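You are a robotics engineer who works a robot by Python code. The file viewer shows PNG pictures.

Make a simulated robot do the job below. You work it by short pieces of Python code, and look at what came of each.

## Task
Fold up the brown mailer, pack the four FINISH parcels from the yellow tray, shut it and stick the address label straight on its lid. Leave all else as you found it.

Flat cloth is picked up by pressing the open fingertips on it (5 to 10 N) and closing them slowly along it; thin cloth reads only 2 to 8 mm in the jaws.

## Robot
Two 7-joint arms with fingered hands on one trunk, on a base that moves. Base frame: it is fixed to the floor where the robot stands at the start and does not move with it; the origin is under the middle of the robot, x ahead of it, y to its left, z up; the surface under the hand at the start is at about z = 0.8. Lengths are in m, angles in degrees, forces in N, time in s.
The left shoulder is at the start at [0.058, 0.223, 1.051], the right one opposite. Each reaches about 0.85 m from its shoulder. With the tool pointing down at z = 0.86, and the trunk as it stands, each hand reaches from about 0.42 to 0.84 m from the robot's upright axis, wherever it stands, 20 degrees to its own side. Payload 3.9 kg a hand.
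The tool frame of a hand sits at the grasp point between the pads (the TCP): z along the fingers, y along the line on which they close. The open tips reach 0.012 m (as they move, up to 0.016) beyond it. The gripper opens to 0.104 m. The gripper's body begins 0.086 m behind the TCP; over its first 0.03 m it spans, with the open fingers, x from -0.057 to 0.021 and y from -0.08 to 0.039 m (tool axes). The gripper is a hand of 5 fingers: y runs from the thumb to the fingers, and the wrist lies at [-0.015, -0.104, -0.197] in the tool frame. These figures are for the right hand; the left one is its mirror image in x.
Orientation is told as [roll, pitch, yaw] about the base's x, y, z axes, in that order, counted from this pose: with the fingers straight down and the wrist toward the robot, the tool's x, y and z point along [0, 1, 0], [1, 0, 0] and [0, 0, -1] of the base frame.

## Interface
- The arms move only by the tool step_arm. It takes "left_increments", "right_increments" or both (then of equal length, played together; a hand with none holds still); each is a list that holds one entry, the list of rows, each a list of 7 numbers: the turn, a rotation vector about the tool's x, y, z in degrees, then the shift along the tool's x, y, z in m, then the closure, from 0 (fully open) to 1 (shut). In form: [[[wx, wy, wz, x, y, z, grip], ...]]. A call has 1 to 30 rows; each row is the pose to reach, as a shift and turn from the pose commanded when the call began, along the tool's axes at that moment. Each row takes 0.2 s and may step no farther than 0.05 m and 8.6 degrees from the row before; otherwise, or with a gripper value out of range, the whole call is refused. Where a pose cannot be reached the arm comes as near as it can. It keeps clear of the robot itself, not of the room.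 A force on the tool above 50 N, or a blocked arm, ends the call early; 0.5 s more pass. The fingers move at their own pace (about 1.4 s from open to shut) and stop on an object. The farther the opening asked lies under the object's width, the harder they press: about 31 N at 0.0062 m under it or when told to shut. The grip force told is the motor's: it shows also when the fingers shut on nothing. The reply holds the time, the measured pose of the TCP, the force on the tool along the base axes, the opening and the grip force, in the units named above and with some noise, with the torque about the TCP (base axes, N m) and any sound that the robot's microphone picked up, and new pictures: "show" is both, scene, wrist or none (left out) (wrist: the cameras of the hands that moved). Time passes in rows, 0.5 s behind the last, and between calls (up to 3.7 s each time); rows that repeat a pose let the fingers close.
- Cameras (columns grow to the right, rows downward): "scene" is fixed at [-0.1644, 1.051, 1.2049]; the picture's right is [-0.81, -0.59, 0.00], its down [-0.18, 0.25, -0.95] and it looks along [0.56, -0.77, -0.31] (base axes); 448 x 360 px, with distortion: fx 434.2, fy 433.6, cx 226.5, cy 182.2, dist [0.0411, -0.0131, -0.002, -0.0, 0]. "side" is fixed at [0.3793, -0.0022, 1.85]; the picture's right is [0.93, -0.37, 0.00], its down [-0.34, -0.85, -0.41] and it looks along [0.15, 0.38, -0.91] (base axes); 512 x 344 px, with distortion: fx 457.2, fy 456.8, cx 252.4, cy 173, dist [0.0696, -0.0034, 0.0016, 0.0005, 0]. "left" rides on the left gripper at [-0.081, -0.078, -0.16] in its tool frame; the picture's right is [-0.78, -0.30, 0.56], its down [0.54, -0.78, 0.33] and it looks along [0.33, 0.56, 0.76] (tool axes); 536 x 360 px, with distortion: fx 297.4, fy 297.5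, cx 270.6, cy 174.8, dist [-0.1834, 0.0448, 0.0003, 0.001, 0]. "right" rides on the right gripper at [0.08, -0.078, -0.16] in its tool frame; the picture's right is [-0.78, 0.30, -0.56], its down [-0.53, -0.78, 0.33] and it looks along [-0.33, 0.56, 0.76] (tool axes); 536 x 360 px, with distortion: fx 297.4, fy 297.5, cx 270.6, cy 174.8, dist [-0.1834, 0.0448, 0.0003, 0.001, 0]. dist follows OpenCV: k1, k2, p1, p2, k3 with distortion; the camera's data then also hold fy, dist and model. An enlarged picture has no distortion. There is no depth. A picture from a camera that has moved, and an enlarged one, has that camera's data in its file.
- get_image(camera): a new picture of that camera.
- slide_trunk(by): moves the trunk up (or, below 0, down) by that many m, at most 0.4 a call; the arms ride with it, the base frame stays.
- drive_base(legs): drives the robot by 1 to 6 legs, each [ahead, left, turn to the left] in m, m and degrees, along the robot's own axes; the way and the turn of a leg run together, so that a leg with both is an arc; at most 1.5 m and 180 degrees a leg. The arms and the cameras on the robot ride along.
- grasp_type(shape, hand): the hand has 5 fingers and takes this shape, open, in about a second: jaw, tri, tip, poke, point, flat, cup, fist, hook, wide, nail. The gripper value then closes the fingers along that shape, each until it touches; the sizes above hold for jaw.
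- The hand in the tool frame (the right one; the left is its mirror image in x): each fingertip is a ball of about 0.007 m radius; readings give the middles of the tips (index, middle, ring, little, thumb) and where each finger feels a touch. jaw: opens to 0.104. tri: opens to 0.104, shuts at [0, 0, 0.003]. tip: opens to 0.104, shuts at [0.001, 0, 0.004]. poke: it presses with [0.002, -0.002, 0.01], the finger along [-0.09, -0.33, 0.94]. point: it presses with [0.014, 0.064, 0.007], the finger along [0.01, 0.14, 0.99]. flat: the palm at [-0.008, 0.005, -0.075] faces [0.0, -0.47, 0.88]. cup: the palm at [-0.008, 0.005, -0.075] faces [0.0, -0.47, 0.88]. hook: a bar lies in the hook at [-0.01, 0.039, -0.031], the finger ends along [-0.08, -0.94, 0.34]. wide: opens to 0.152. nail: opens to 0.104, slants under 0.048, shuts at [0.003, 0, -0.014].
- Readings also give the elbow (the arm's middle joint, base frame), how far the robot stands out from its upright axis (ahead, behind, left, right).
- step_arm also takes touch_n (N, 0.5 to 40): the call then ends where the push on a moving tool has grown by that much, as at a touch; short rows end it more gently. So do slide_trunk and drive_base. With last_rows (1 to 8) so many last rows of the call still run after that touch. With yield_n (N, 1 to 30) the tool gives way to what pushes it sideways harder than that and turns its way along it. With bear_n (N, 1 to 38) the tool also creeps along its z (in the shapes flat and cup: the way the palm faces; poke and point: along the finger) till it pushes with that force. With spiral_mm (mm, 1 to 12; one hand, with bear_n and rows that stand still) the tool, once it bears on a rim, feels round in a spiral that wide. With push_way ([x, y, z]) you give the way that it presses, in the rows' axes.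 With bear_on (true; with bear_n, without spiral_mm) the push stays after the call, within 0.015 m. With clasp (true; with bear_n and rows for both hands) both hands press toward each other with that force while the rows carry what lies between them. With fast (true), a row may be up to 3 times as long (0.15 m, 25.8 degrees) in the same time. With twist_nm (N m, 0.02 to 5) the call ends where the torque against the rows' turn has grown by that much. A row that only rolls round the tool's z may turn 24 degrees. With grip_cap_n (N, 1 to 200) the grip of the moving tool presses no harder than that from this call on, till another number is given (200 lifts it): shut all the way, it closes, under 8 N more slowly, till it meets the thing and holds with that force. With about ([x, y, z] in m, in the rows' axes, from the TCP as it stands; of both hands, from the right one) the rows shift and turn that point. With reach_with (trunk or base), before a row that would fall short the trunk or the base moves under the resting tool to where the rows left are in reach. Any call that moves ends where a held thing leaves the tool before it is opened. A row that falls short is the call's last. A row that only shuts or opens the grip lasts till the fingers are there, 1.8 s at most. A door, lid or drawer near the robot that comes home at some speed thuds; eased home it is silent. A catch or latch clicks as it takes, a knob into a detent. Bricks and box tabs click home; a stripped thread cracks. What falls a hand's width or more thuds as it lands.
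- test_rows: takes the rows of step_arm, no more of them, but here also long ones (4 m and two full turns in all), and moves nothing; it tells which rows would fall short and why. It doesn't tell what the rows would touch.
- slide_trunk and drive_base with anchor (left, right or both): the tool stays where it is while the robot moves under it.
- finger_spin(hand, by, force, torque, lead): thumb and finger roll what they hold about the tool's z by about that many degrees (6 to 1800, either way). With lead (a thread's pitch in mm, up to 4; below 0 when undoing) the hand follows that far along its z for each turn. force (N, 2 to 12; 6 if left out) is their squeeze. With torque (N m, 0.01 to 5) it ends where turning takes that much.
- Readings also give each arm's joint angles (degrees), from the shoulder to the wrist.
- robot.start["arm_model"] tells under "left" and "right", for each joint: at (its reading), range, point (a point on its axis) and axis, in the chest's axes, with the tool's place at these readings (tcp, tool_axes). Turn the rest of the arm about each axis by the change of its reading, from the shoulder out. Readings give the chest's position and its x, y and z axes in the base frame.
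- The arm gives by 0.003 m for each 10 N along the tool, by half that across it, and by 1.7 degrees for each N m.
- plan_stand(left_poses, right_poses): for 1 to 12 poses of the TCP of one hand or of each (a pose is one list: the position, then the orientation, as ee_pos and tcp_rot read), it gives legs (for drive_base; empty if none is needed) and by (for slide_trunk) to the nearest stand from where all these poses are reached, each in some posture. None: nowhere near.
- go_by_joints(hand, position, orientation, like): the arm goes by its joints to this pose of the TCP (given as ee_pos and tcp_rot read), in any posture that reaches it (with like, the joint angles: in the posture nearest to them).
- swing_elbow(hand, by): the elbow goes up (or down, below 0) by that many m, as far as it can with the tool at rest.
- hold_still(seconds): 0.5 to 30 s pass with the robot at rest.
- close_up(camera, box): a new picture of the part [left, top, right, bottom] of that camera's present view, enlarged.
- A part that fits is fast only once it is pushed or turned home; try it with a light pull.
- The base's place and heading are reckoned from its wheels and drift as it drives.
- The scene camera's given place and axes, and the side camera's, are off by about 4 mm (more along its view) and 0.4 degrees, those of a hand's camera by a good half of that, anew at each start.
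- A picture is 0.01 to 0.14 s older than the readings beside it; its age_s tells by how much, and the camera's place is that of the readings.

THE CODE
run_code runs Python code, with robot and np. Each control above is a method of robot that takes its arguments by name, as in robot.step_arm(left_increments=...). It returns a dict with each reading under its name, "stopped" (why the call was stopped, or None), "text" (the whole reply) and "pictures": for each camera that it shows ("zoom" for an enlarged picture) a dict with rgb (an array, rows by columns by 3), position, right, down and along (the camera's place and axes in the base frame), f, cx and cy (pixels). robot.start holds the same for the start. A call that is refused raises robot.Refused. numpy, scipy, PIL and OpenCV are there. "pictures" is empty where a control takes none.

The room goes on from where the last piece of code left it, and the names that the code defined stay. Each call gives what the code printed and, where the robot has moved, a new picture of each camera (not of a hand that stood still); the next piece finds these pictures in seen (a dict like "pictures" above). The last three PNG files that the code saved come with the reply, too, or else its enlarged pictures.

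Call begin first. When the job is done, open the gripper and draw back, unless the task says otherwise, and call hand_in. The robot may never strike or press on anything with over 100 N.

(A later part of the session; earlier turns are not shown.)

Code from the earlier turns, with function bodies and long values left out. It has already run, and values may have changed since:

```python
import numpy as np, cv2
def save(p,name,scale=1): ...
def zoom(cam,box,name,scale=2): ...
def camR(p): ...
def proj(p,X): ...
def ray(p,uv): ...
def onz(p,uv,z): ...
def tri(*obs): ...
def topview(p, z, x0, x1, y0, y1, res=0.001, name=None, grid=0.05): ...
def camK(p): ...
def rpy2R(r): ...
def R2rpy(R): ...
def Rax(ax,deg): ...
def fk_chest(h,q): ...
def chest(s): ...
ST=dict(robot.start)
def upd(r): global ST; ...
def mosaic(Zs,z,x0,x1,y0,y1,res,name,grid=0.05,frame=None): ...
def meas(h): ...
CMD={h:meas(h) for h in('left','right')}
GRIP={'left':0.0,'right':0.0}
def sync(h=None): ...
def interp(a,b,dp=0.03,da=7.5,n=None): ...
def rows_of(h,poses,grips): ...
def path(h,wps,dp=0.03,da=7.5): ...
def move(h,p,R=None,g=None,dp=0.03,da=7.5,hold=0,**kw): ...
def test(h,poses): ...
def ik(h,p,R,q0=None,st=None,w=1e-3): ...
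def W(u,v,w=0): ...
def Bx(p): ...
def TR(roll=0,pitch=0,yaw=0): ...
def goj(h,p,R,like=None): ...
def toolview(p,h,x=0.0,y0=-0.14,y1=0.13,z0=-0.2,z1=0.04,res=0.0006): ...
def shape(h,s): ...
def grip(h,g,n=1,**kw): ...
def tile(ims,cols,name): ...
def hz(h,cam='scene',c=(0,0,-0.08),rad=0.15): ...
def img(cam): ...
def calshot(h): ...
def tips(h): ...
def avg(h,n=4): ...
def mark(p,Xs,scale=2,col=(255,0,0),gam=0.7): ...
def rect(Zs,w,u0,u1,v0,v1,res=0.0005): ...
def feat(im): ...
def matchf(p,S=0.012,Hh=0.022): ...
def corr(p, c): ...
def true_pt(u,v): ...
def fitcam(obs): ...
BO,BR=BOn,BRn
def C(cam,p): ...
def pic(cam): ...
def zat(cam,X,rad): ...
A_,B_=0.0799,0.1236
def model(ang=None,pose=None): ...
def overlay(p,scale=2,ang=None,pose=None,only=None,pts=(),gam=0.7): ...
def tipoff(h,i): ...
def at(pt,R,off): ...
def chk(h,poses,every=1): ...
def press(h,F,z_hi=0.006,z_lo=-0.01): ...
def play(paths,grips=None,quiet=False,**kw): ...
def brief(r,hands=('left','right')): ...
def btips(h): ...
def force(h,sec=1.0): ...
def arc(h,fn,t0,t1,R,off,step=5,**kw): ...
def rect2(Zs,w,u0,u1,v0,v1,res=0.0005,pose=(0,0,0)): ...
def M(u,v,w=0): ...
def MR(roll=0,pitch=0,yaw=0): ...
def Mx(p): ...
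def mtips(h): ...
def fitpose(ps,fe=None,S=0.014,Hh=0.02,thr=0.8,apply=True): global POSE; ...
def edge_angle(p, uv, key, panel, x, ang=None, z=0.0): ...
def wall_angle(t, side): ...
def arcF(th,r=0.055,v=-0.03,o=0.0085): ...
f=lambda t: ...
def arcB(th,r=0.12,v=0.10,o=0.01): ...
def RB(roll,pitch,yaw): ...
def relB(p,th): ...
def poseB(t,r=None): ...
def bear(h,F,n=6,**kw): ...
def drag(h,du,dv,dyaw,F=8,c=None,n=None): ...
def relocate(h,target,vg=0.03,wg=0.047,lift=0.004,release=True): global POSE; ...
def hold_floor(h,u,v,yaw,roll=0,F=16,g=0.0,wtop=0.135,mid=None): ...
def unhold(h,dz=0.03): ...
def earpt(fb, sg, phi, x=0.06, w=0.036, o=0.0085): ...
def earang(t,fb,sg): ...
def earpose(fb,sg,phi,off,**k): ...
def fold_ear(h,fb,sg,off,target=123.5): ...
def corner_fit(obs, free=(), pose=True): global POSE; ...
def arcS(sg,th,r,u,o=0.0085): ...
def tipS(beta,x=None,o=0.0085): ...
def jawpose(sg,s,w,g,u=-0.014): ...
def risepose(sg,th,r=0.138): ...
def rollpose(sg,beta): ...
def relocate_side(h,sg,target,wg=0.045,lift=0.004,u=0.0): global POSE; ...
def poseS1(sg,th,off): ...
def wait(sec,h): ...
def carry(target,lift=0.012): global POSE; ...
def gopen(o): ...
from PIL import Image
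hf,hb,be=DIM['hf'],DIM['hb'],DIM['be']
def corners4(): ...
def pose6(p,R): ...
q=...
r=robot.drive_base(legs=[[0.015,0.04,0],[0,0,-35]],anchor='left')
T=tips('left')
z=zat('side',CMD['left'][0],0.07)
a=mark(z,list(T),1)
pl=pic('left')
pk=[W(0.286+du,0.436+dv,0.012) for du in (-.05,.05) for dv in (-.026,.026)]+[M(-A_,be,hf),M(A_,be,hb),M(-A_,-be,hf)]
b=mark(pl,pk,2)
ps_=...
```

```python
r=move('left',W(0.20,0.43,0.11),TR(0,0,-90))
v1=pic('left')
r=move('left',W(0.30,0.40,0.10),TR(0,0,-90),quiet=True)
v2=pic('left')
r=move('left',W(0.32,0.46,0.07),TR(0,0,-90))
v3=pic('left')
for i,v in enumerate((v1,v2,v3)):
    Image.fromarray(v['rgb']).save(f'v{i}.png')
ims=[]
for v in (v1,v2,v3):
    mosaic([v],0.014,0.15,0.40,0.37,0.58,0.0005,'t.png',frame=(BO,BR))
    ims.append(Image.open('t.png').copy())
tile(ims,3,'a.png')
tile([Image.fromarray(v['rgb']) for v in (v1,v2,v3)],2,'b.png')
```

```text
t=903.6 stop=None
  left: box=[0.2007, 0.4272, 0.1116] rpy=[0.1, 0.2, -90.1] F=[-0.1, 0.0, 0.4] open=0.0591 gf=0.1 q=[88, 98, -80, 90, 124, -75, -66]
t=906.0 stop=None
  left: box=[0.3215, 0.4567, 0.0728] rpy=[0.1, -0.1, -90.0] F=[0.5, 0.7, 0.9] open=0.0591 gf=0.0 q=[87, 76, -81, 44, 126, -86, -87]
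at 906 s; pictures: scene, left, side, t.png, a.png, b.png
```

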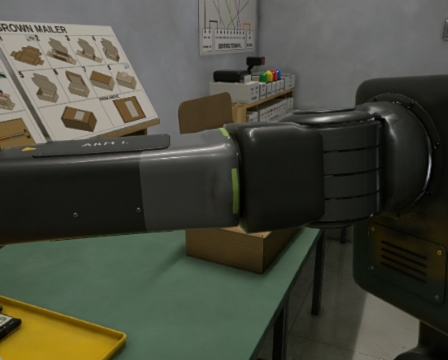

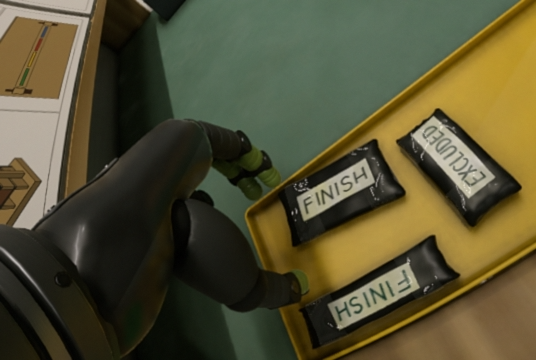

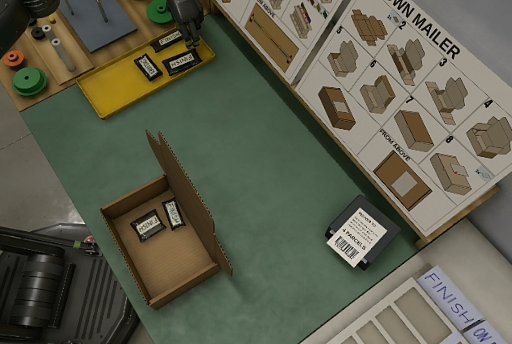

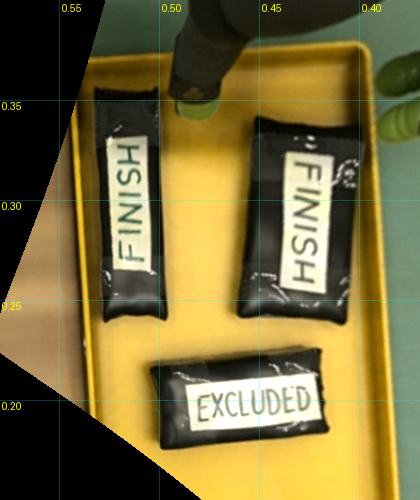

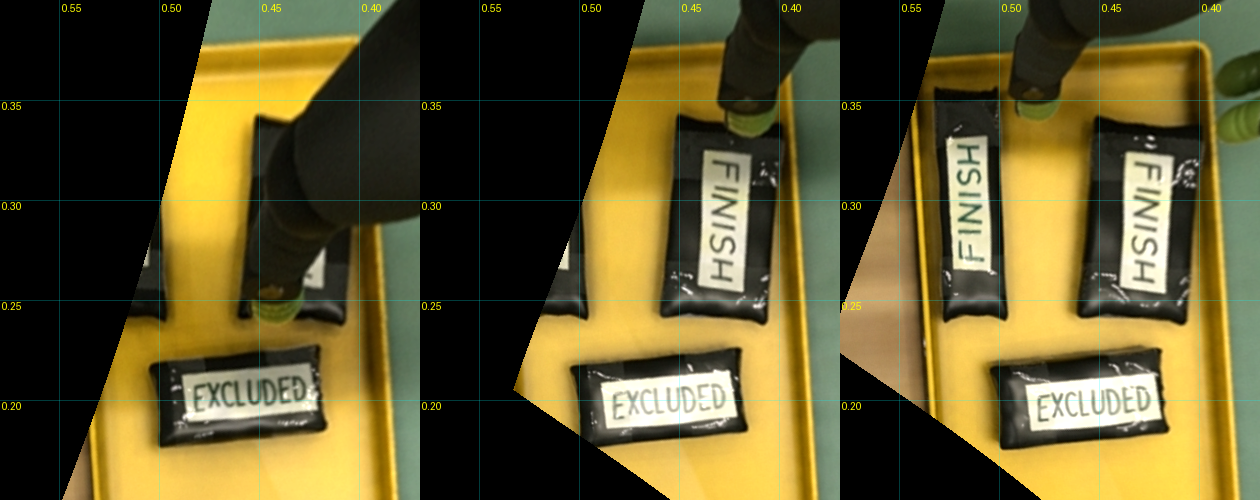

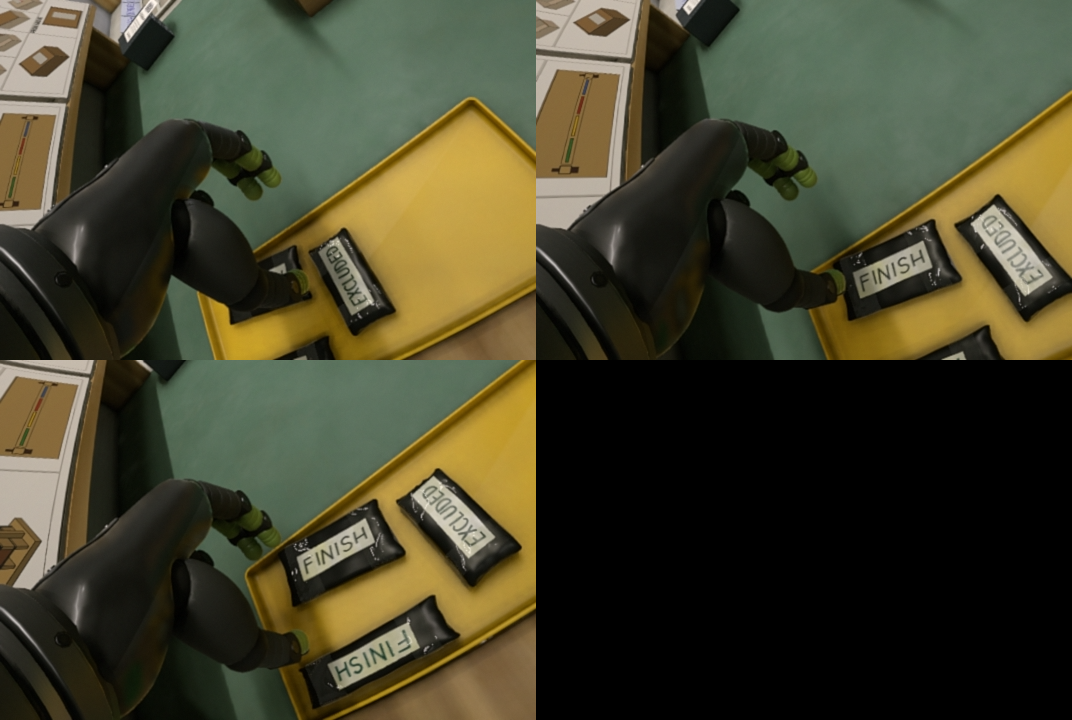

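```python
r=move('left',W(0.292,0.428,0.05),TR(0,0,-90),g=0.92,hold=4)
sync('left')
r=move('left',W(0.292,0.428,0.018),TR(0,0,-90),dp=0.002,touch_n=1.5)
print(btips('left'), ST.get('left_elbow') if isinstance(ST,dict) else None)
```

```text
# ['left_mean force: [-0.05, -0.09, -0.37]']
t=907.7 stop=None
  left: box=[0.2924, 0.4265, 0.0527] rpy=[0.1, 0.1, -90.0] F=[0.5, 0.6, 0.3] open=0.0081 gf=0.0 q=[82, 81, -81, 61, 127, -76, -81]
t=911.0 stop=stopped in row 14 (left hand): the force on the tool changed by as muc
  left: box=[0.2922, 0.4254, 0.0288] rpy=[-0.0, 0.1, -90.0] F=[0.2, -0.0, 0.3] open=0.0074 gf=0.0 q=[79, 80, -82, 60, 129, -74, -83]
[[0.284  0.413  0.0243]
 [0.3    0.4145 0.0251]
 [0.3173 0.4317 0.0839]
 [0.3284 0.4334 0.0912]
 [0.2924 0.4382 0.0253]] [0.2151, 0.9256, 1.0745]
at 911 s; pictures: scene, left, side
```

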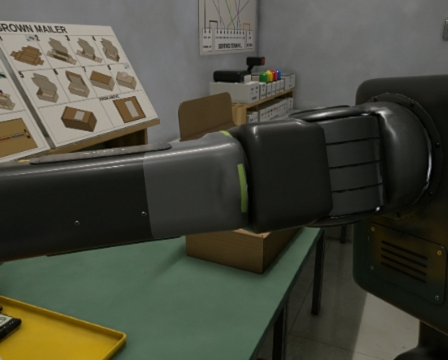

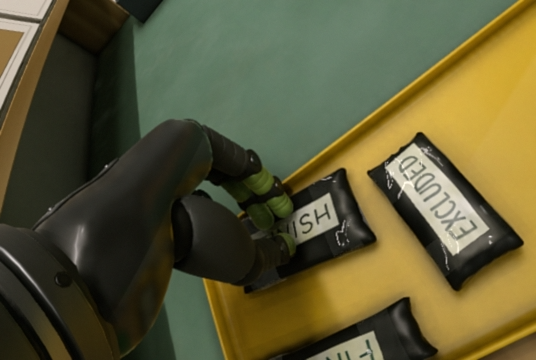

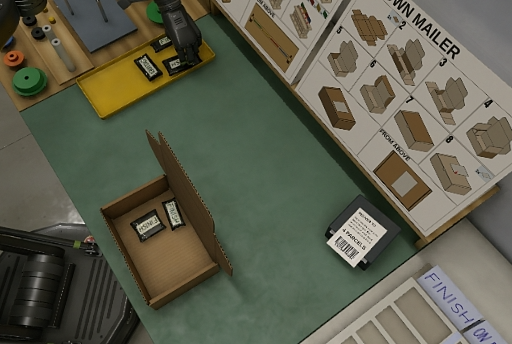

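```python
r=bear('left',2.5,n=5)
p0=CMD['left'][0].copy(); print(Bx(p0))
tgt=p0+BR@np.array([0,0.015,0])
r=move('left',tgt,dp=0.002,bear_n=2.5)
print(btips('left'))
r=move('left',meas('left')[0]+[0,0,0.03],dp=0.01)
sync('left')
r=move('left',W(0.32,0.46,0.07),TR(0,0,-90),g=gopen(0.07))
v3=pic('left')
mosaic([v3],0.010,0.15,0.40,0.37,0.58,0.0004,'a.png',frame=(BO,BR))
```

```text
# ['left_mean force: [0.25, -0.2, 2.18]', 'left_touch: [[-0.004, 0.0124, 0.0125], -, -, -, -]']
t=912.1 stop=None
  left: box=[0.2909, 0.4257, 0.028] rpy=[0.1, 0.1, -90.0] F=[-0.4, -0.8, 2.8] open=0.0105 gf=0.0 q=[79, 80, -82, 60, 129, -74, -83]
[0.29092316 0.42566282 0.028     ]
  # ['left_touch: [[-0.0073, 0.0146, 0.012], -, -, -, -]']
t=914.3 stop=None
  left: box=[0.2919, 0.4406, 0.029] rpy=[0.1, -0.1, -90.0] F=[-0.5, -0.8, 1.8] open=0.0079 gf=0.0 q=[78, 81, -81, 58, 130, -75, -86]
[[0.283  0.4292 0.0251]
 [0.3004 0.4302 0.0246]
 [0.3169 0.4471 0.0841]
 [0.328  0.4488 0.0914]
 [0.2915 0.4528 0.0269]]
t=915.8 stop=None
  left: box=[0.2907, 0.4415, 0.0564] rpy=[0.1, 0.1, -90.0] F=[-0.3, 0.1, 0.0] open=0.0088 gf=0.1 q=[81, 82, -79, 60, 127, -78, -82]
t=916.7 stop=None
  left: box=[0.3207, 0.4608, 0.0703] rpy=[-0.2, -0.2, -90.1] F=[0.2, -0.4, 0.1] open=0.0657 gf=0.0 q=[84, 75, -77, 43, 124, -87, -88]
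at 917 s; pictures: scene, left, side, a.png
```

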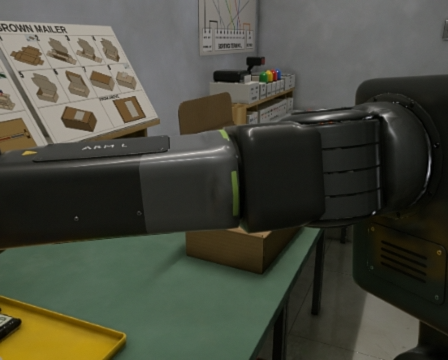

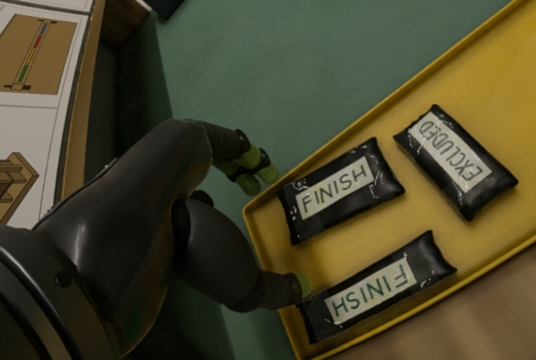

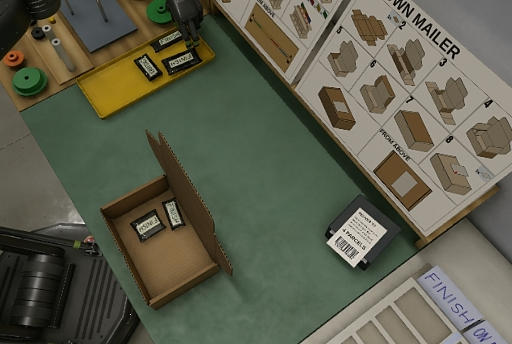

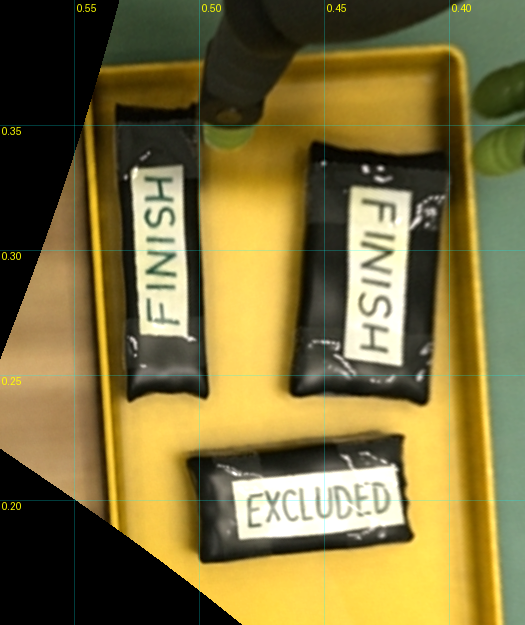

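```python
r=move('left',W(0.270,0.4435,0.04),TR(0,0,-91),g=gopen(0.068),hold=3)
print(btips('left'))
e=Bx(CMD['left'][0])-Bx(meas('left')[0]); print(e)
sync('left')
r=move('left',W(0.270,0.4435,0.0165),TR(0,0,-91),dp=0.002,touch_n=2)
print(btips('left'))
z=zat('left',W(0.27,0.43,0.01),0.06)
mark(z,list(tips('left')),2).save('a.png')
```

```text
# ['left_mean force: [-0.05, -0.44, -0.19]']
t=918.0 stop=None
  left: box=[0.2706, 0.4437, 0.0417] rpy=[-0.3, -0.2, -91.0] F=[0.9, -0.8, -0.5] open=0.0687 gf=0.2 q=[76, 86, -78, 65, 130, -75, -83]
[[0.2619 0.4032 0.0377]
 [0.2792 0.4026 0.0378]
 [0.2961 0.4498 0.0966]
 [0.3073 0.4513 0.1039]
 [0.2719 0.485  0.0386]]
[-0.00063399 -0.00016586 -0.0017    ]
  # ['left_touch: [-, [0.0098, 0.0473, 0.0039], -, -, -]']
t=921.2 stop=stopped in row 13 (left hand): the force on the tool changed by as muc
  left: box=[0.2716, 0.4424, 0.0196] rpy=[0.1, -0.1, -91.0] F=[-0.4, 0.7, 1.5] open=0.0685 gf=0.0 q=[74, 85, -79, 65, 131, -72, -86]
[[0.2629 0.402  0.0155]
 [0.2802 0.4014 0.0157]
 [0.2967 0.4485 0.0747]
 [0.3078 0.45   0.082 ]
 [0.2729 0.4838 0.0165]]
at 921 s; pictures: scene, left, side, a.png
```

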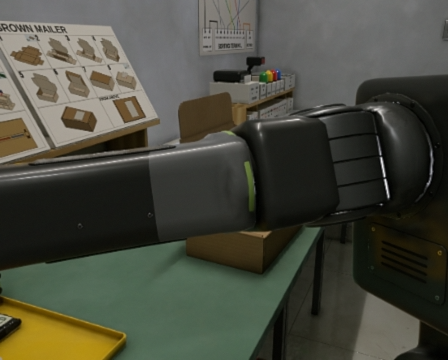

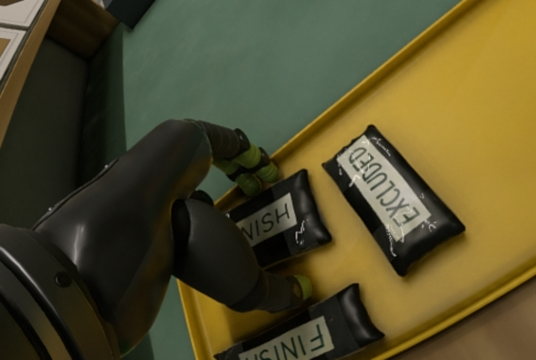

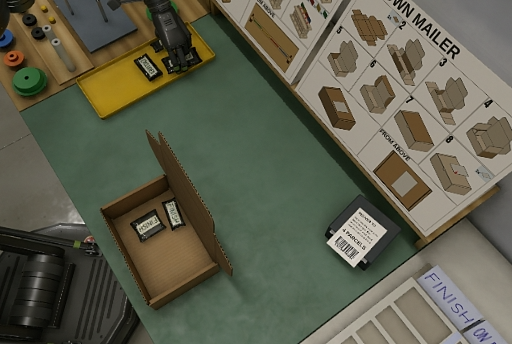

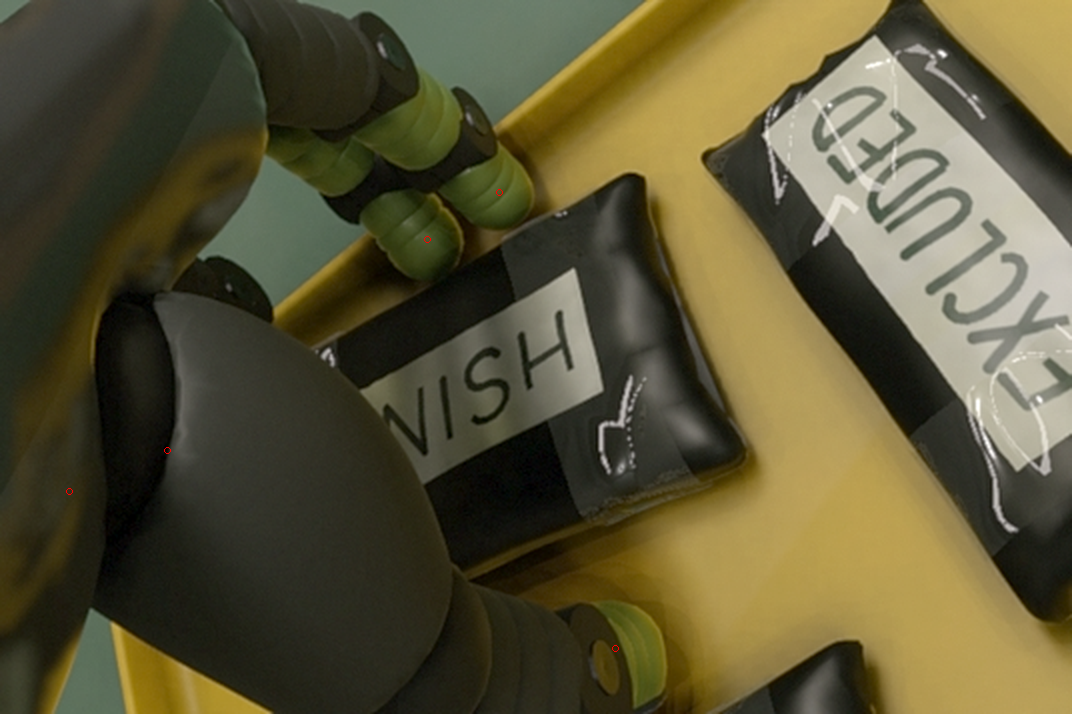

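```python
r=move('left',W(0.2716,0.4445,0.0175),TR(0,0,-91),dp=0.002,hold=1)
r=grip('left',1.0,n=7,grip_cap_n=10)
print(btips('left'))
z=zat('left',W(0.27,0.44,0.01),0.06)
mark(z,list(tips('left')),2).save('a.png')
```

```text
# ['left_touch: [-, [0.0086, 0.0505, 0.0021], -, -, -]']
t=921.9 stop=None
  left: box=[0.2687, 0.4454, 0.0173] rpy=[0.1, -0.0, -91.0] F=[-0.1, 0.6, 0.7] open=0.069 gf=0.2 q=[73, 85, -79, 65, 132, -72, -86]
  # ['left_mean force: [-0.02, -0.08, 0.08]', 'left_touch: [[-0.0074, 0.0233, 0.0053], [0.0084, 0.0256, 0.0052], -, -, [-0.0007, -0.0286, 0.0035]]']
t=924.3 stop=None
  left: box=[0.2686, 0.4453, 0.0171] rpy=[0.1, -0.0, -91.0] F=[0.8, 0.4, 0.0] open=0.0481 gf=9.8 q=[73, 85, -79, 65, 132, -72, -86]
[[0.2608 0.4178 0.0138]
 [0.2773 0.4142 0.0134]
 [0.2934 0.4498 0.0809]
 [0.3055 0.4517 0.0864]
 [0.2692 0.4796 0.0148]]
at 924 s; pictures: scene, left, side, a.png
```

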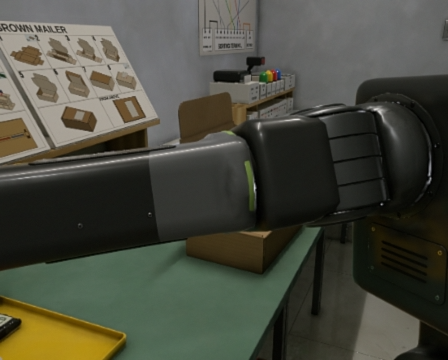

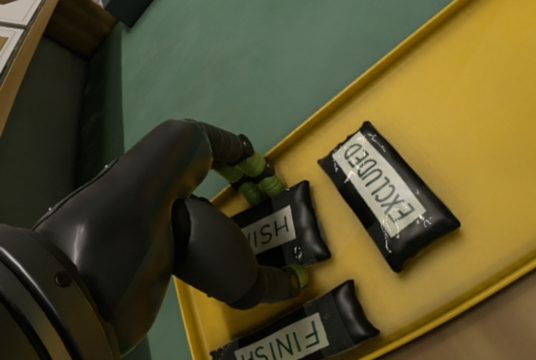

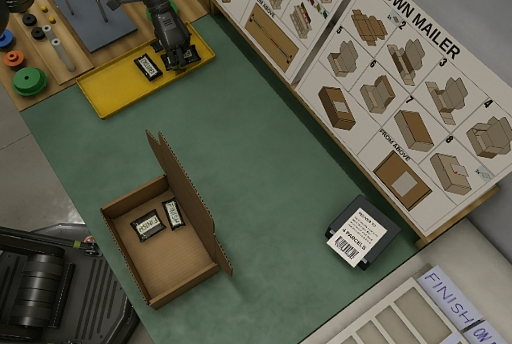

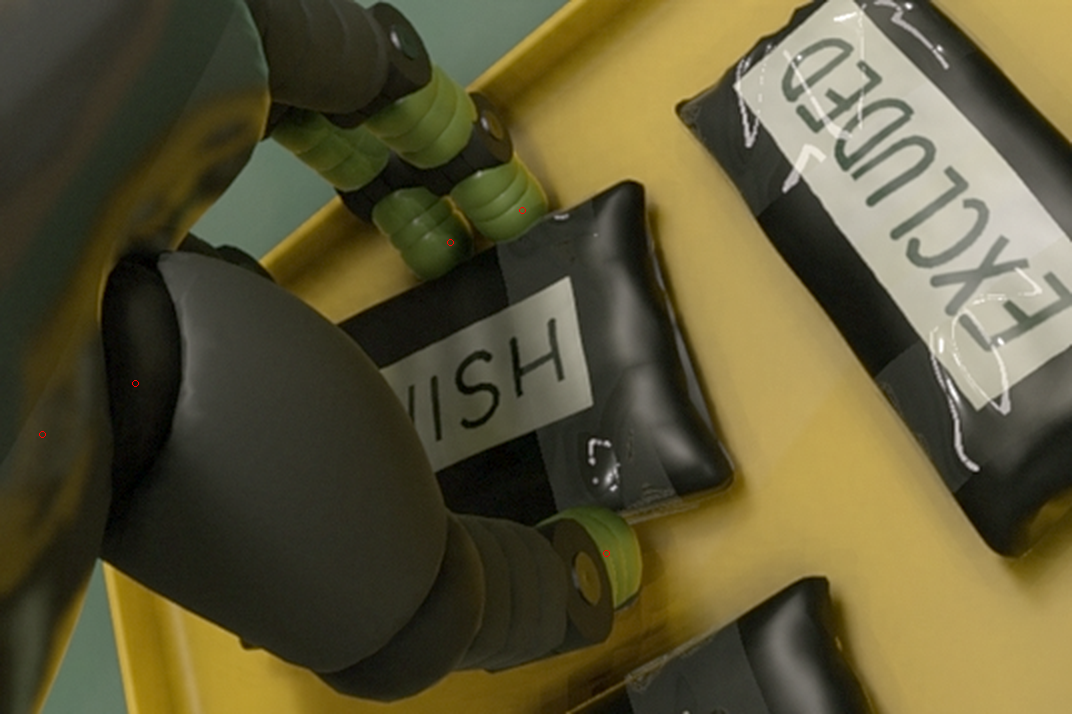

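```python
r=move('left',W(0.2686,0.4453,0.05),dp=0.008)
r=move('left',W(0.24,0.44,0.12),dp=0.02,hold=2)
sync('left')
wps=[(W(0.03,0.35,0.14),TR(0,0,-88)),(M(-0.03,0.2,0.14),MR(0,0,-84)),(M(-0.025,-0.062,0.135),MR(0,0,-84))]
ps_=path('left',wps,0.03,7.5)
ps2=ps_+[(M(-0.012,-0.062,w),MR(0,0,-84)) for w in (0.1,0.06,0.018)]
print(len(ps2),test('left',ps2))
```

```text
# ['left_touch: [[-0.008, 0.0247, 0.0052], [0.0084, 0.0261, 0.0056], -, -, [-0.0014, -0.0291, 0.0033]]']
t=925.8 stop=None
  left: box=[0.2669, 0.445, 0.0495] rpy=[0.0, 0.0, -91.0] F=[-0.7, -0.8, -0.6] open=0.0481 gf=9.7 q=[76, 87, -76, 67, 129, -75, -82]
  # ['left_mean force: [-0.41, 0.29, 0.07]', 'left_touch: [[-0.0079, 0.0239, 0.0047], [0.0095, 0.0265, 0.0044], -, -, [-0.0009, -0.029, 0.0043]]']
t=927.3 stop=None
  left: box=[0.2384, 0.4402, 0.1204] rpy=[0.0, 0.0, -91.0] F=[-0.4, 0.2, 0.5] open=0.0481 gf=10.4 q=[80, 93, -70, 77, 125, -81, -72]
26 left hand would fall short: row 14 (row 14: joint 4 at its end (1 is at the shoulder); short by 0.025 m and 1.0 degrees; another posture of the arm reaches the last pose; with reach_with the robot looks for a place from which the rows are in reach)
left fingertips at the last pose, as now bent (base frame): [[0.292, 0.251, 0.812], [0.309, 0.252, 0.812], [0.315, 0.291, 0.881], [0.327, 0.295, 0.887], [0.284, 0.312, 0.813]]
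at 927 s; pictures: scene, left, side
```

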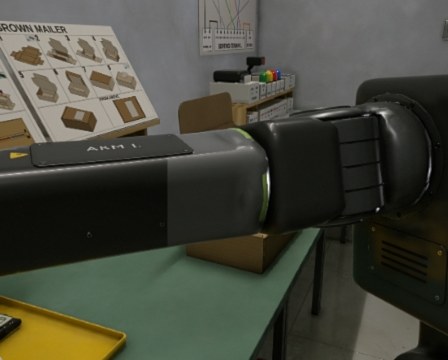

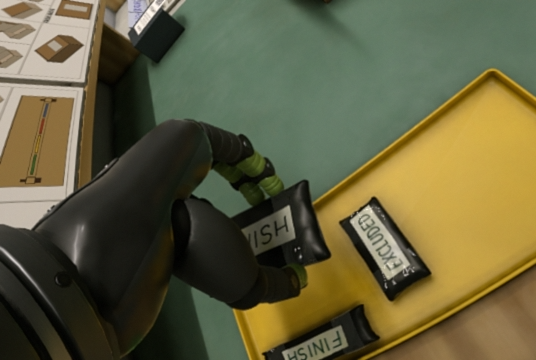

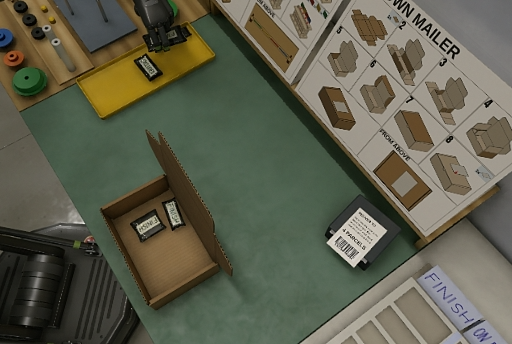

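```python
for w_,uu,yw in ((0.18,-0.02,-90),(0.20,-0.02,-95),(0.22,-0.02,-100),(0.16,-0.01,-105)):
    wps=[(W(0.10,0.33,w_),TR(0,0,-90)),(M(uu,0.21,w_),MR(0,0,yw)),(M(uu,0.1,w_),MR(0,0,yw)),(M(-0.02,-0.062,0.135),MR(0,0,-84))]
    ps_=path('left',wps,0.035,7.5)
    ps2=ps_+[(M(-0.012,-0.062,w),MR(0,0,-84)) for w in (0.1,0.06,0.018)]
    print(w_,uu,yw,len(ps2),test('left',ps2)[:200])
print(ST['left_elbow'],Bx(np.array(ST['left_elbow'])),Bx(np.array(ST['chest position'])))
```

```text
0.18 -0.02 -90 23 every row is in reach
left fingertips at the last pose, as now bent (base frame): [[0.292, 0.251, 0.812], [0.309, 0.252, 0.812], [0.315, 0.291, 0.881], [0.327, 0.295, 0.887], [0.284, 0.312, 0.813]]
0.2 -0.02 -95 23 every row is in reach
left fingertips at the last pose, as now bent (base frame): [[0.292, 0.251, 0.812], [0.309, 0.252, 0.812], [0.315, 0.291, 0.881], [0.327, 0.295, 0.887], [0.284, 0.312, 0.813]]
0.22 -0.02 -100 24 every row is in reach
left fingertips at the last pose, as now bent (base frame): [[0.292, 0.251, 0.812], [0.309, 0.252, 0.812], [0.315, 0.291, 0.881], [0.327, 0.295, 0.887], [0.284, 0.312, 0.813]]
0.16 -0.01 -105 23 every row is in reach
left fingertips at the last pose, as now bent (base frame): [[0.292, 0.251, 0.812], [0.309, 0.252, 0.812], [0.315, 0.291, 0.881], [0.327, 0.295, 0.887], [0.284, 0.312, 0.813]]
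[0.1609, 0.9614, 1.0981] [-0.03298293  0.63272081  0.2981    ] [-0.39603269  0.21574469  0.2973    ]
at 927 s; pictures: scene, side
```

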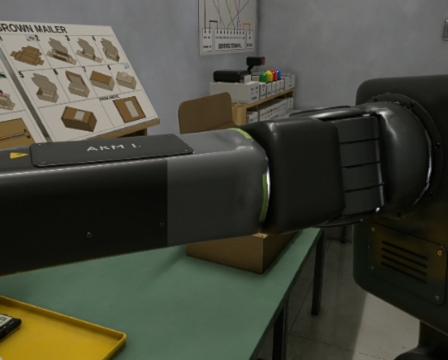

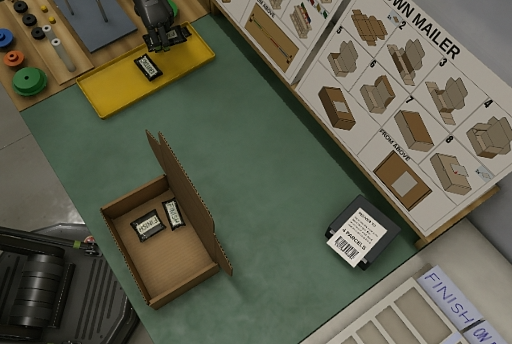

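```python
r=move('left',W(0.07,0.38,0.15),TR(0,0,-85))
r=robot.drive_base(legs=[[0,0,33]],anchor='left'); upd(r); print(r['stopped'], r['robot x, y, heading'], r['left_opening'])
sync()
wps=[(M(-0.03,0.2,0.15),MR(0,0,-84)),(M(-0.025,-0.060,0.135),MR(0,0,-84))]
ps_=path('left',wps,0.03,7.5)
ps2=ps_+[(M(-0.012,-0.060,w),MR(0,0,-84)) for w in (0.1,0.06,0.018)]
t=test('left',ps2); print(t[:200])
if t.startswith('every'):
    r=play({'left':ps_},{'left':1.0})
    sync('left')
    print(Bx(np.array(ST['left_elbow'])))
    pl=pic('left')
    overlay(pl,2).save('a.png')
```

```text
# ['left_touch: [[-0.0074, 0.0242, 0.0049], [0.0093, 0.0261, 0.0044], -, -, [-0.001, -0.0291, 0.0045]]']
t=929.3 stop=None
  left: box=[0.0692, 0.3799, 0.1496] rpy=[0.0, 0.0, -84.7] F=[-0.9, 0.4, -0.6] open=0.0481 gf=10.0 q=[82, 115, -70, 124, 124, -64, -44]
None [-0.1408, 0.4969, 5.3] 0.0466
every row is in reach
left fingertips at the last pose, as now bent (base frame): [[0.289, 0.253, 0.814], [0.306, 0.255, 0.814], [0.313, 0.294, 0.883], [0.324, 0.298, 0.889], [0.281, 0.315, 0.815]]
  # ['left_touch: [[-0.008, 0.023, 0.0053], [0.0101, 0.0262, 0.0047], -, -, [-0.0005, -0.0289, 0.0044]]']
t=938.9 stop=None
  left: box=[-0.0126, -0.0588, 0.1344] rpy=[-0.2, -0.2, -83.1] F=[-0.7, 0.1, -0.4] open=0.0466 gf=10.1 q=[99, -9, -85, 79, 86, -58, 9]
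[-0.0290454   0.35213431  0.3091    ]
at 939 s; pictures: scene, right, left, side, a.png
```

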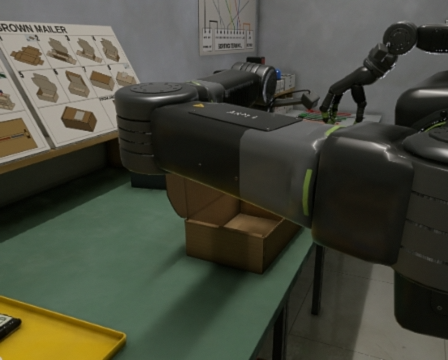

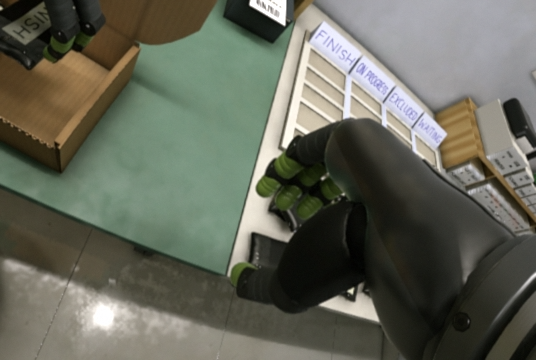

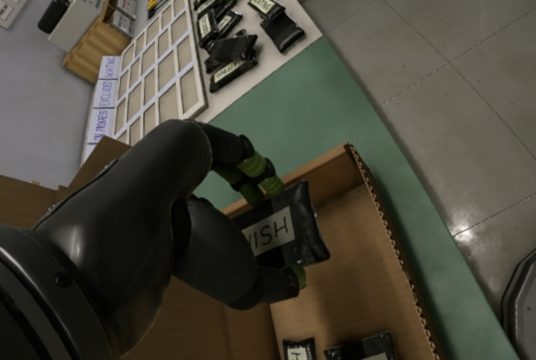

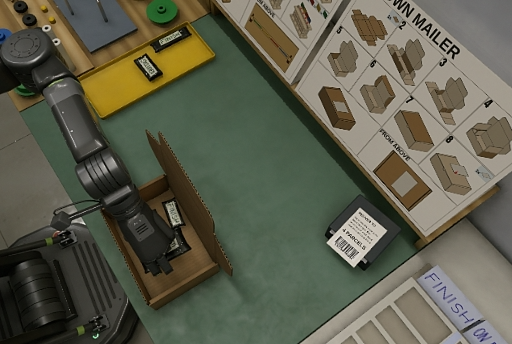

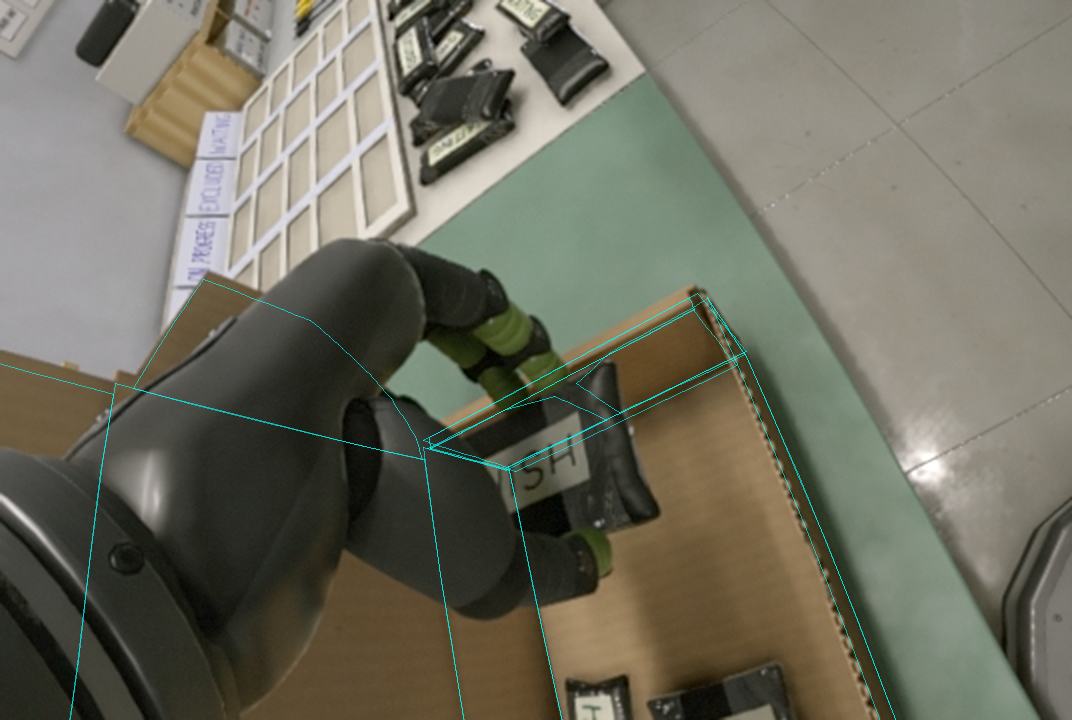

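```python
r=move('left',M(-0.014,-0.061,0.10),MR(0,0,-86),dp=0.015)
r=move('left',M(-0.012,-0.061,0.04),MR(0,0,-86),dp=0.005,touch_n=2.5)
r=move('left',M(-0.012,-0.061,0.0175),MR(0,0,-86),dp=0.003,touch_n=2)
print(mtips('left'))
r=move('left',CMD['left'][0]+[0,0,0.001],g=gopen(0.056),hold=5)
print(mtips('left'))
```

```text
# ['left_touch: [[-0.0083, 0.0241, 0.0049], [0.0095, 0.0259, 0.0051], -, -, [-0.001, -0.0289, 0.0037]]']
t=939.9 stop=None
  left: box=[-0.0008, -0.0575, 0.101] rpy=[-0.0, 0.1, -84.6] F=[0.2, -0.3, 0.2] open=0.0467 gf=9.9 q=[95, -9, -87, 76, 86, -56, 4]
  # ['left_touch: [[-0.0073, 0.0242, 0.0055], [0.01, 0.026, 0.0051], -, -, [-0.001, -0.0286, 0.0041]]']
t=943.1 stop=None
  left: box=[0.0032, -0.0585, 0.0404] rpy=[-0.0, 0.1, -84.5] F=[-0.6, 0.4, -0.5] open=0.0467 gf=10.1 q=[90, -9, -92, 74, 82, -50, 3]
  # ['left_touch: [[-0.0078, 0.022, 0.0049], [0.01, 0.0257, 0.0056], -, -, [-0.0014, -0.0298, 0.0032]]']
t=945.1 stop=None
  left: box=[0.0014, -0.0582, 0.0176] rpy=[0.0, 0.0, -84.5] F=[0.8, 0.1, 0.4] open=0.0467 gf=10.3 q=[88, -10, -93, 74, 80, -49, 2]
[[-0.0176 -0.0884  0.0137]
 [-0.0006 -0.0891  0.0134]
 [ 0.0128 -0.0532  0.0821]
 [ 0.0242 -0.051   0.0883]
 [-0.0149 -0.0248  0.0142]]
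  # ['left_mean force: [-0.22, -0.1, 0.02]']
t=947.4 stop=None
  left: box=[0.0019, -0.0583, 0.0188] rpy=[0.1, 0.1, -84.5] F=[-0.5, 1.0, 0.3] open=0.0567 gf=0.1 q=[88, -9, -93, 74, 80, -49, 3]
[[-0.0182 -0.0945  0.0148]
 [ 0.0008 -0.0953  0.0139]
 [ 0.0123 -0.0516  0.0755]
 [ 0.0229 -0.0478  0.0819]
 [-0.0148 -0.0223  0.0165]]
at 947 s; pictures: scene, left, side
```

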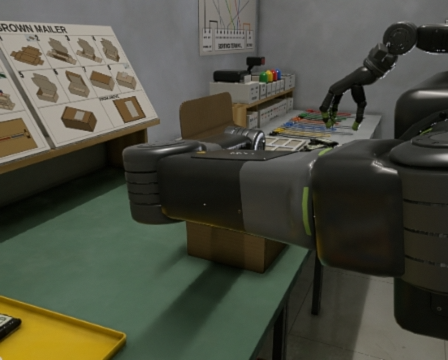

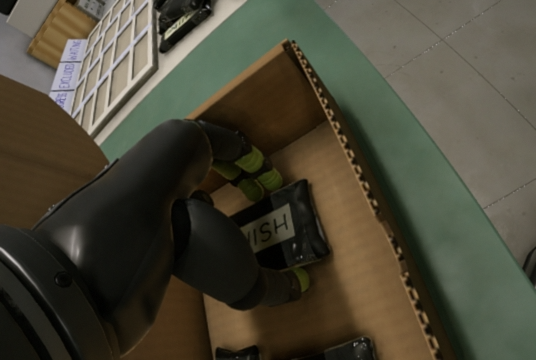

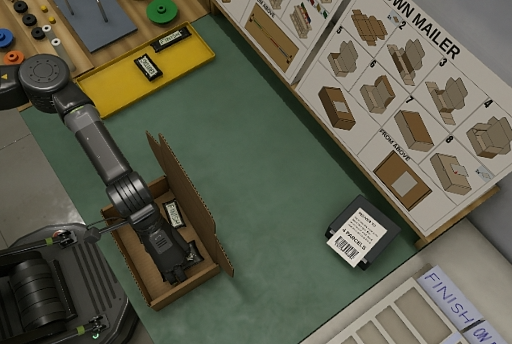

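```python
r=move('left',M(-0.014,-0.058,0.06),MR(0,0,-86),dp=0.015)
r=move('left',M(-0.025,-0.05,0.14),MR(0,0,-86),dp=0.02)
ps_=path('left',[(M(-0.03,0.2,0.16),MR(0,0,-84)),(W(0.07,0.38,0.15),TR(0,0,-85))],0.03,7.5)
print(test('left',ps_)[:50])
r=play({'left':ps_},{'left':gopen(0.045)})
r=robot.drive_base(legs=[[0,0,-33]],anchor='left'); upd(r); print(r['stopped'], r['robot x, y, heading'])
sync()
ps_=path('left',[(W(0.22,0.46,0.11),TR(0,0,-88)),(W(0.315,0.485,0.07),TR(0,0,-88))],0.03,7.5)
t=test('left',ps_); print(t[:200])
if t.startswith('every'):
    r=play({'left':ps_},{'left':gopen(0.045)})
    v3=pic('left')
    mosaic([v3],0.012,0.15,0.40,0.40,0.60,0.0004,'a.png',frame=(BO,BR))
```

```text
t=948.5 stop=None
  left: box=[-0.0016, -0.054, 0.062] rpy=[0.1, 0.1, -84.5] F=[0.2, 0.5, -0.7] open=0.0567 gf=0.0 q=[92, -8, -91, 77, 83, -52, 4]
t=950.2 stop=None
  left: box=[-0.0109, -0.0469, 0.1416] rpy=[-0.0, 0.1, -84.5] F=[-0.5, -0.3, 0.4] open=0.0567 gf=0.0 q=[100, -7, -86, 80, 89, -57, 7]
every row is in reach
left fingertips at the last 
t=953.9 stop=None
  left: box=[0.0673, 0.3819, 0.1532] rpy=[0.2, 0.2, -84.8] F=[0.4, 0.6, -0.1] open=0.0453 gf=0.0 q=[94, 58, -76, 103, 113, -72, -38]
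None [-0.1385, 0.4997, -27.9]
every row is in reach
left fingertips at the last pose, as now bent (base frame): [[0.523, 0.831, 0.865], [0.541, 0.835, 0.865], [0.55, 0.874, 0.925], [0.561, 0.878, 0.931], [0.521, 0.893, 0.866]]
t=961.5 stop=None
  left: box=[0.3137, 0.4855, 0.0674] rpy=[-0.5, -0.1, -87.8] F=[0.5, 0.2, -0.5] open=0.0453 gf=0.1 q=[86, 78, -80, 44, 126, -87, -88]
at 962 s; pictures: scene, right, left, side, a.png
```

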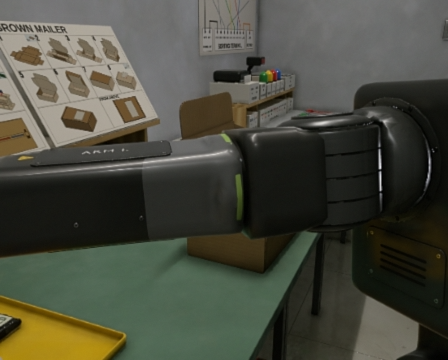

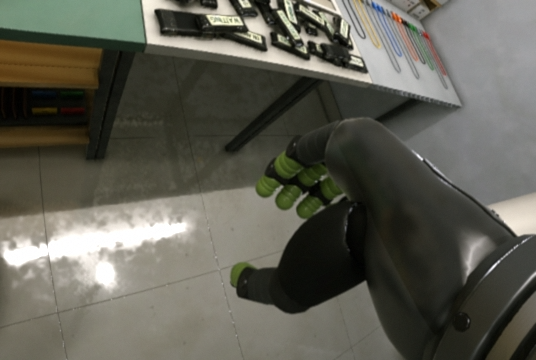

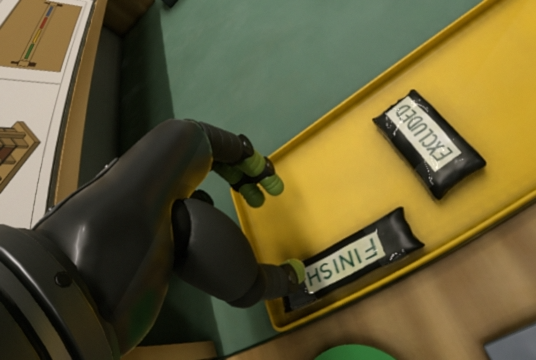

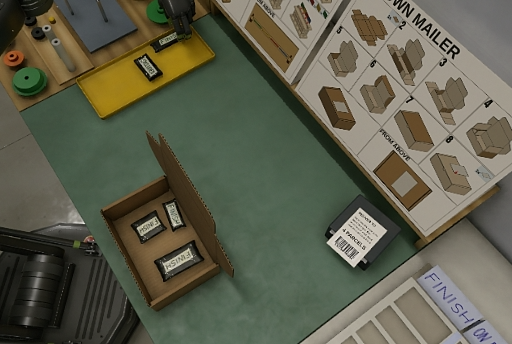

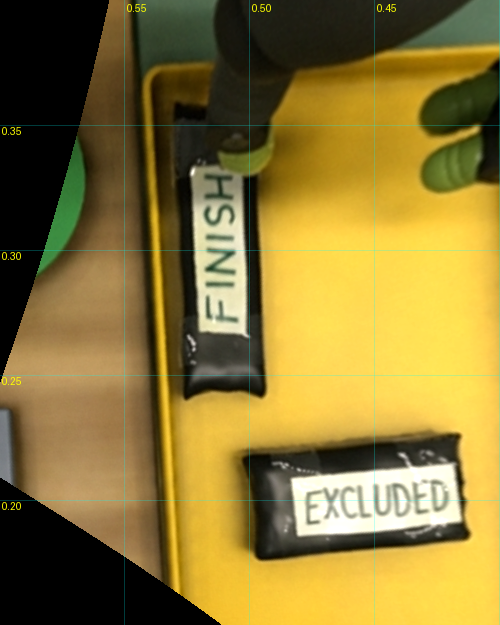

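```python
r=move('left',W(0.293,0.4975,0.04),TR(0,0,-87.5),g=gopen(0.05),hold=3)
sync('left')
print(btips('left'))
tv=btips('left')[4][1]
dv=0.5300-tv
p=meas('left')[0]+BR@np.array([0,dv,0]); p[2]=0.8+0.017
r=move('left',np.array([p[0],p[1],0.836]),hold=1,quiet=True)
r=move('left',p,dp=0.002,touch_n=2)
print(btips('left'))
z=zat('left',W(0.29,0.515,0.01),0.05)
mark(z,list(tips('left')),2).save('a.png')
```

```text
# ['left_mean force: [-0.21, -0.18, -0.33]']
t=963.5 stop=None
  left: box=[0.2929, 0.4979, 0.0391] rpy=[0.0, 0.0, -87.2] F=[1.0, -0.5, -0.3] open=0.0488 gf=0.0 q=[80, 84, -81, 52, 131, -80, -89]
[[0.2859 0.4655 0.0357]
 [0.3025 0.4667 0.035 ]
 [0.3173 0.5053 0.0957]
 [0.3274 0.5087 0.1011]
 [0.2908 0.5302 0.036 ]]
t=966.3 stop=stopped in row 9 (left hand): the force on the tool changed by as much
  left: box=[0.2935, 0.4953, 0.0225] rpy=[-0.1, 0.0, -87.3] F=[0.0, -1.2, 0.0] open=0.0492 gf=0.1 q=[77, 83, -82, 51, 133, -78, -91]
[[0.2864 0.4629 0.0191]
 [0.303  0.4641 0.0184]
 [0.3179 0.5026 0.0791]
 [0.3281 0.506  0.0844]
 [0.2914 0.5276 0.0194]]
at 966 s; pictures: scene, left, side, a.png
```

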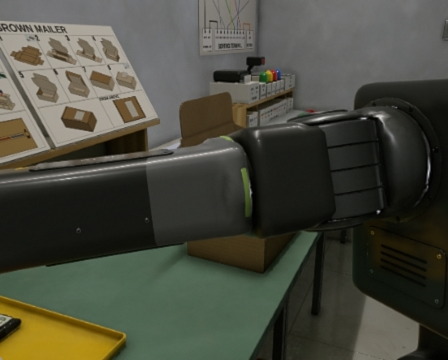

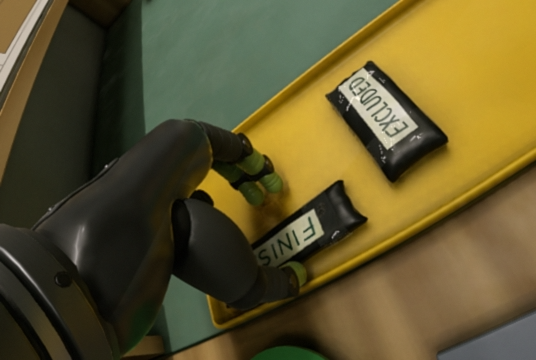

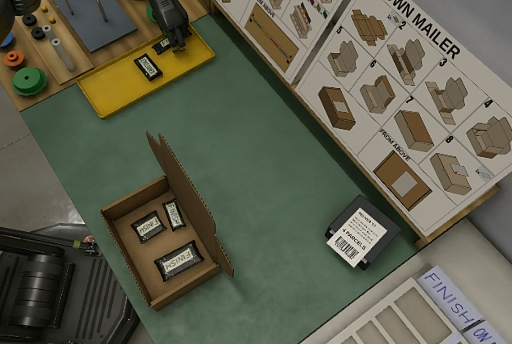

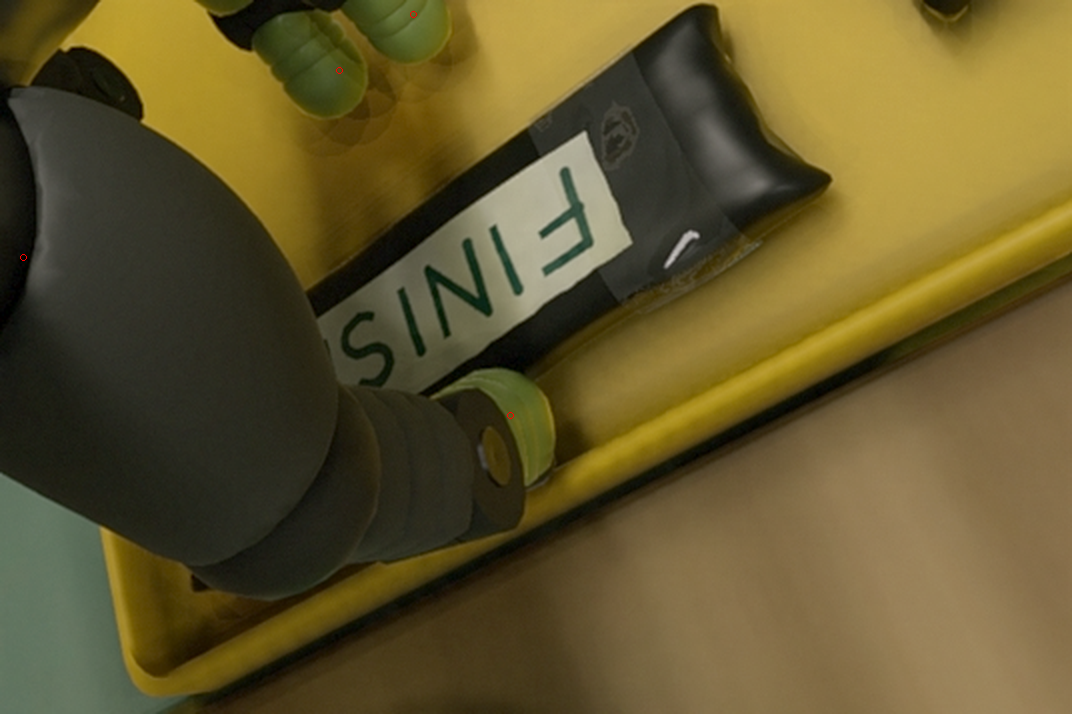

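```python
r=move('left',W(0.295,0.492,0.0195),TR(0,0,-87),dp=0.0015,quiet=True)
r=move('left',W(0.296,0.487,0.0175),TR(0,0,-86),dp=0.002,hold=1)
r=grip('left',1.0,n=7,grip_cap_n=10)
print(btips('left'))
z=zat('left',W(0.29,0.49,0.01),0.06)
mark(z,list(tips('left')),2).save('a.png')
```

```text
t=968.4 stop=None
  left: box=[0.297, 0.4875, 0.0188] rpy=[0.0, -0.1, -86.4] F=[-0.9, 0.7, 0.4] open=0.0501 gf=0.1 q=[77, 82, -82, 52, 133, -77, -90]
  # ['left_mean force: [0.0, 0.01, 1.07]', 'left_touch: [[-0.0095, 0.0139, 0.0067], [0.008, 0.0125, 0.0067], -, -, [0.0005, -0.0191, 0.0063]]']
t=970.7 stop=None
  left: box=[0.2953, 0.4862, 0.0201] rpy=[0.0, 0.0, -86.4] F=[-0.5, 0.2, 2.7] open=0.0249 gf=4.8 q=[77, 82, -82, 52, 133, -77, -90]
[[0.287  0.4678 0.0162]
 [0.3055 0.47   0.016 ]
 [0.3208 0.4937 0.0826]
 [0.3307 0.4961 0.0868]
 [0.2945 0.5099 0.0172]]
at 971 s; pictures: scene, left, side, a.png
```

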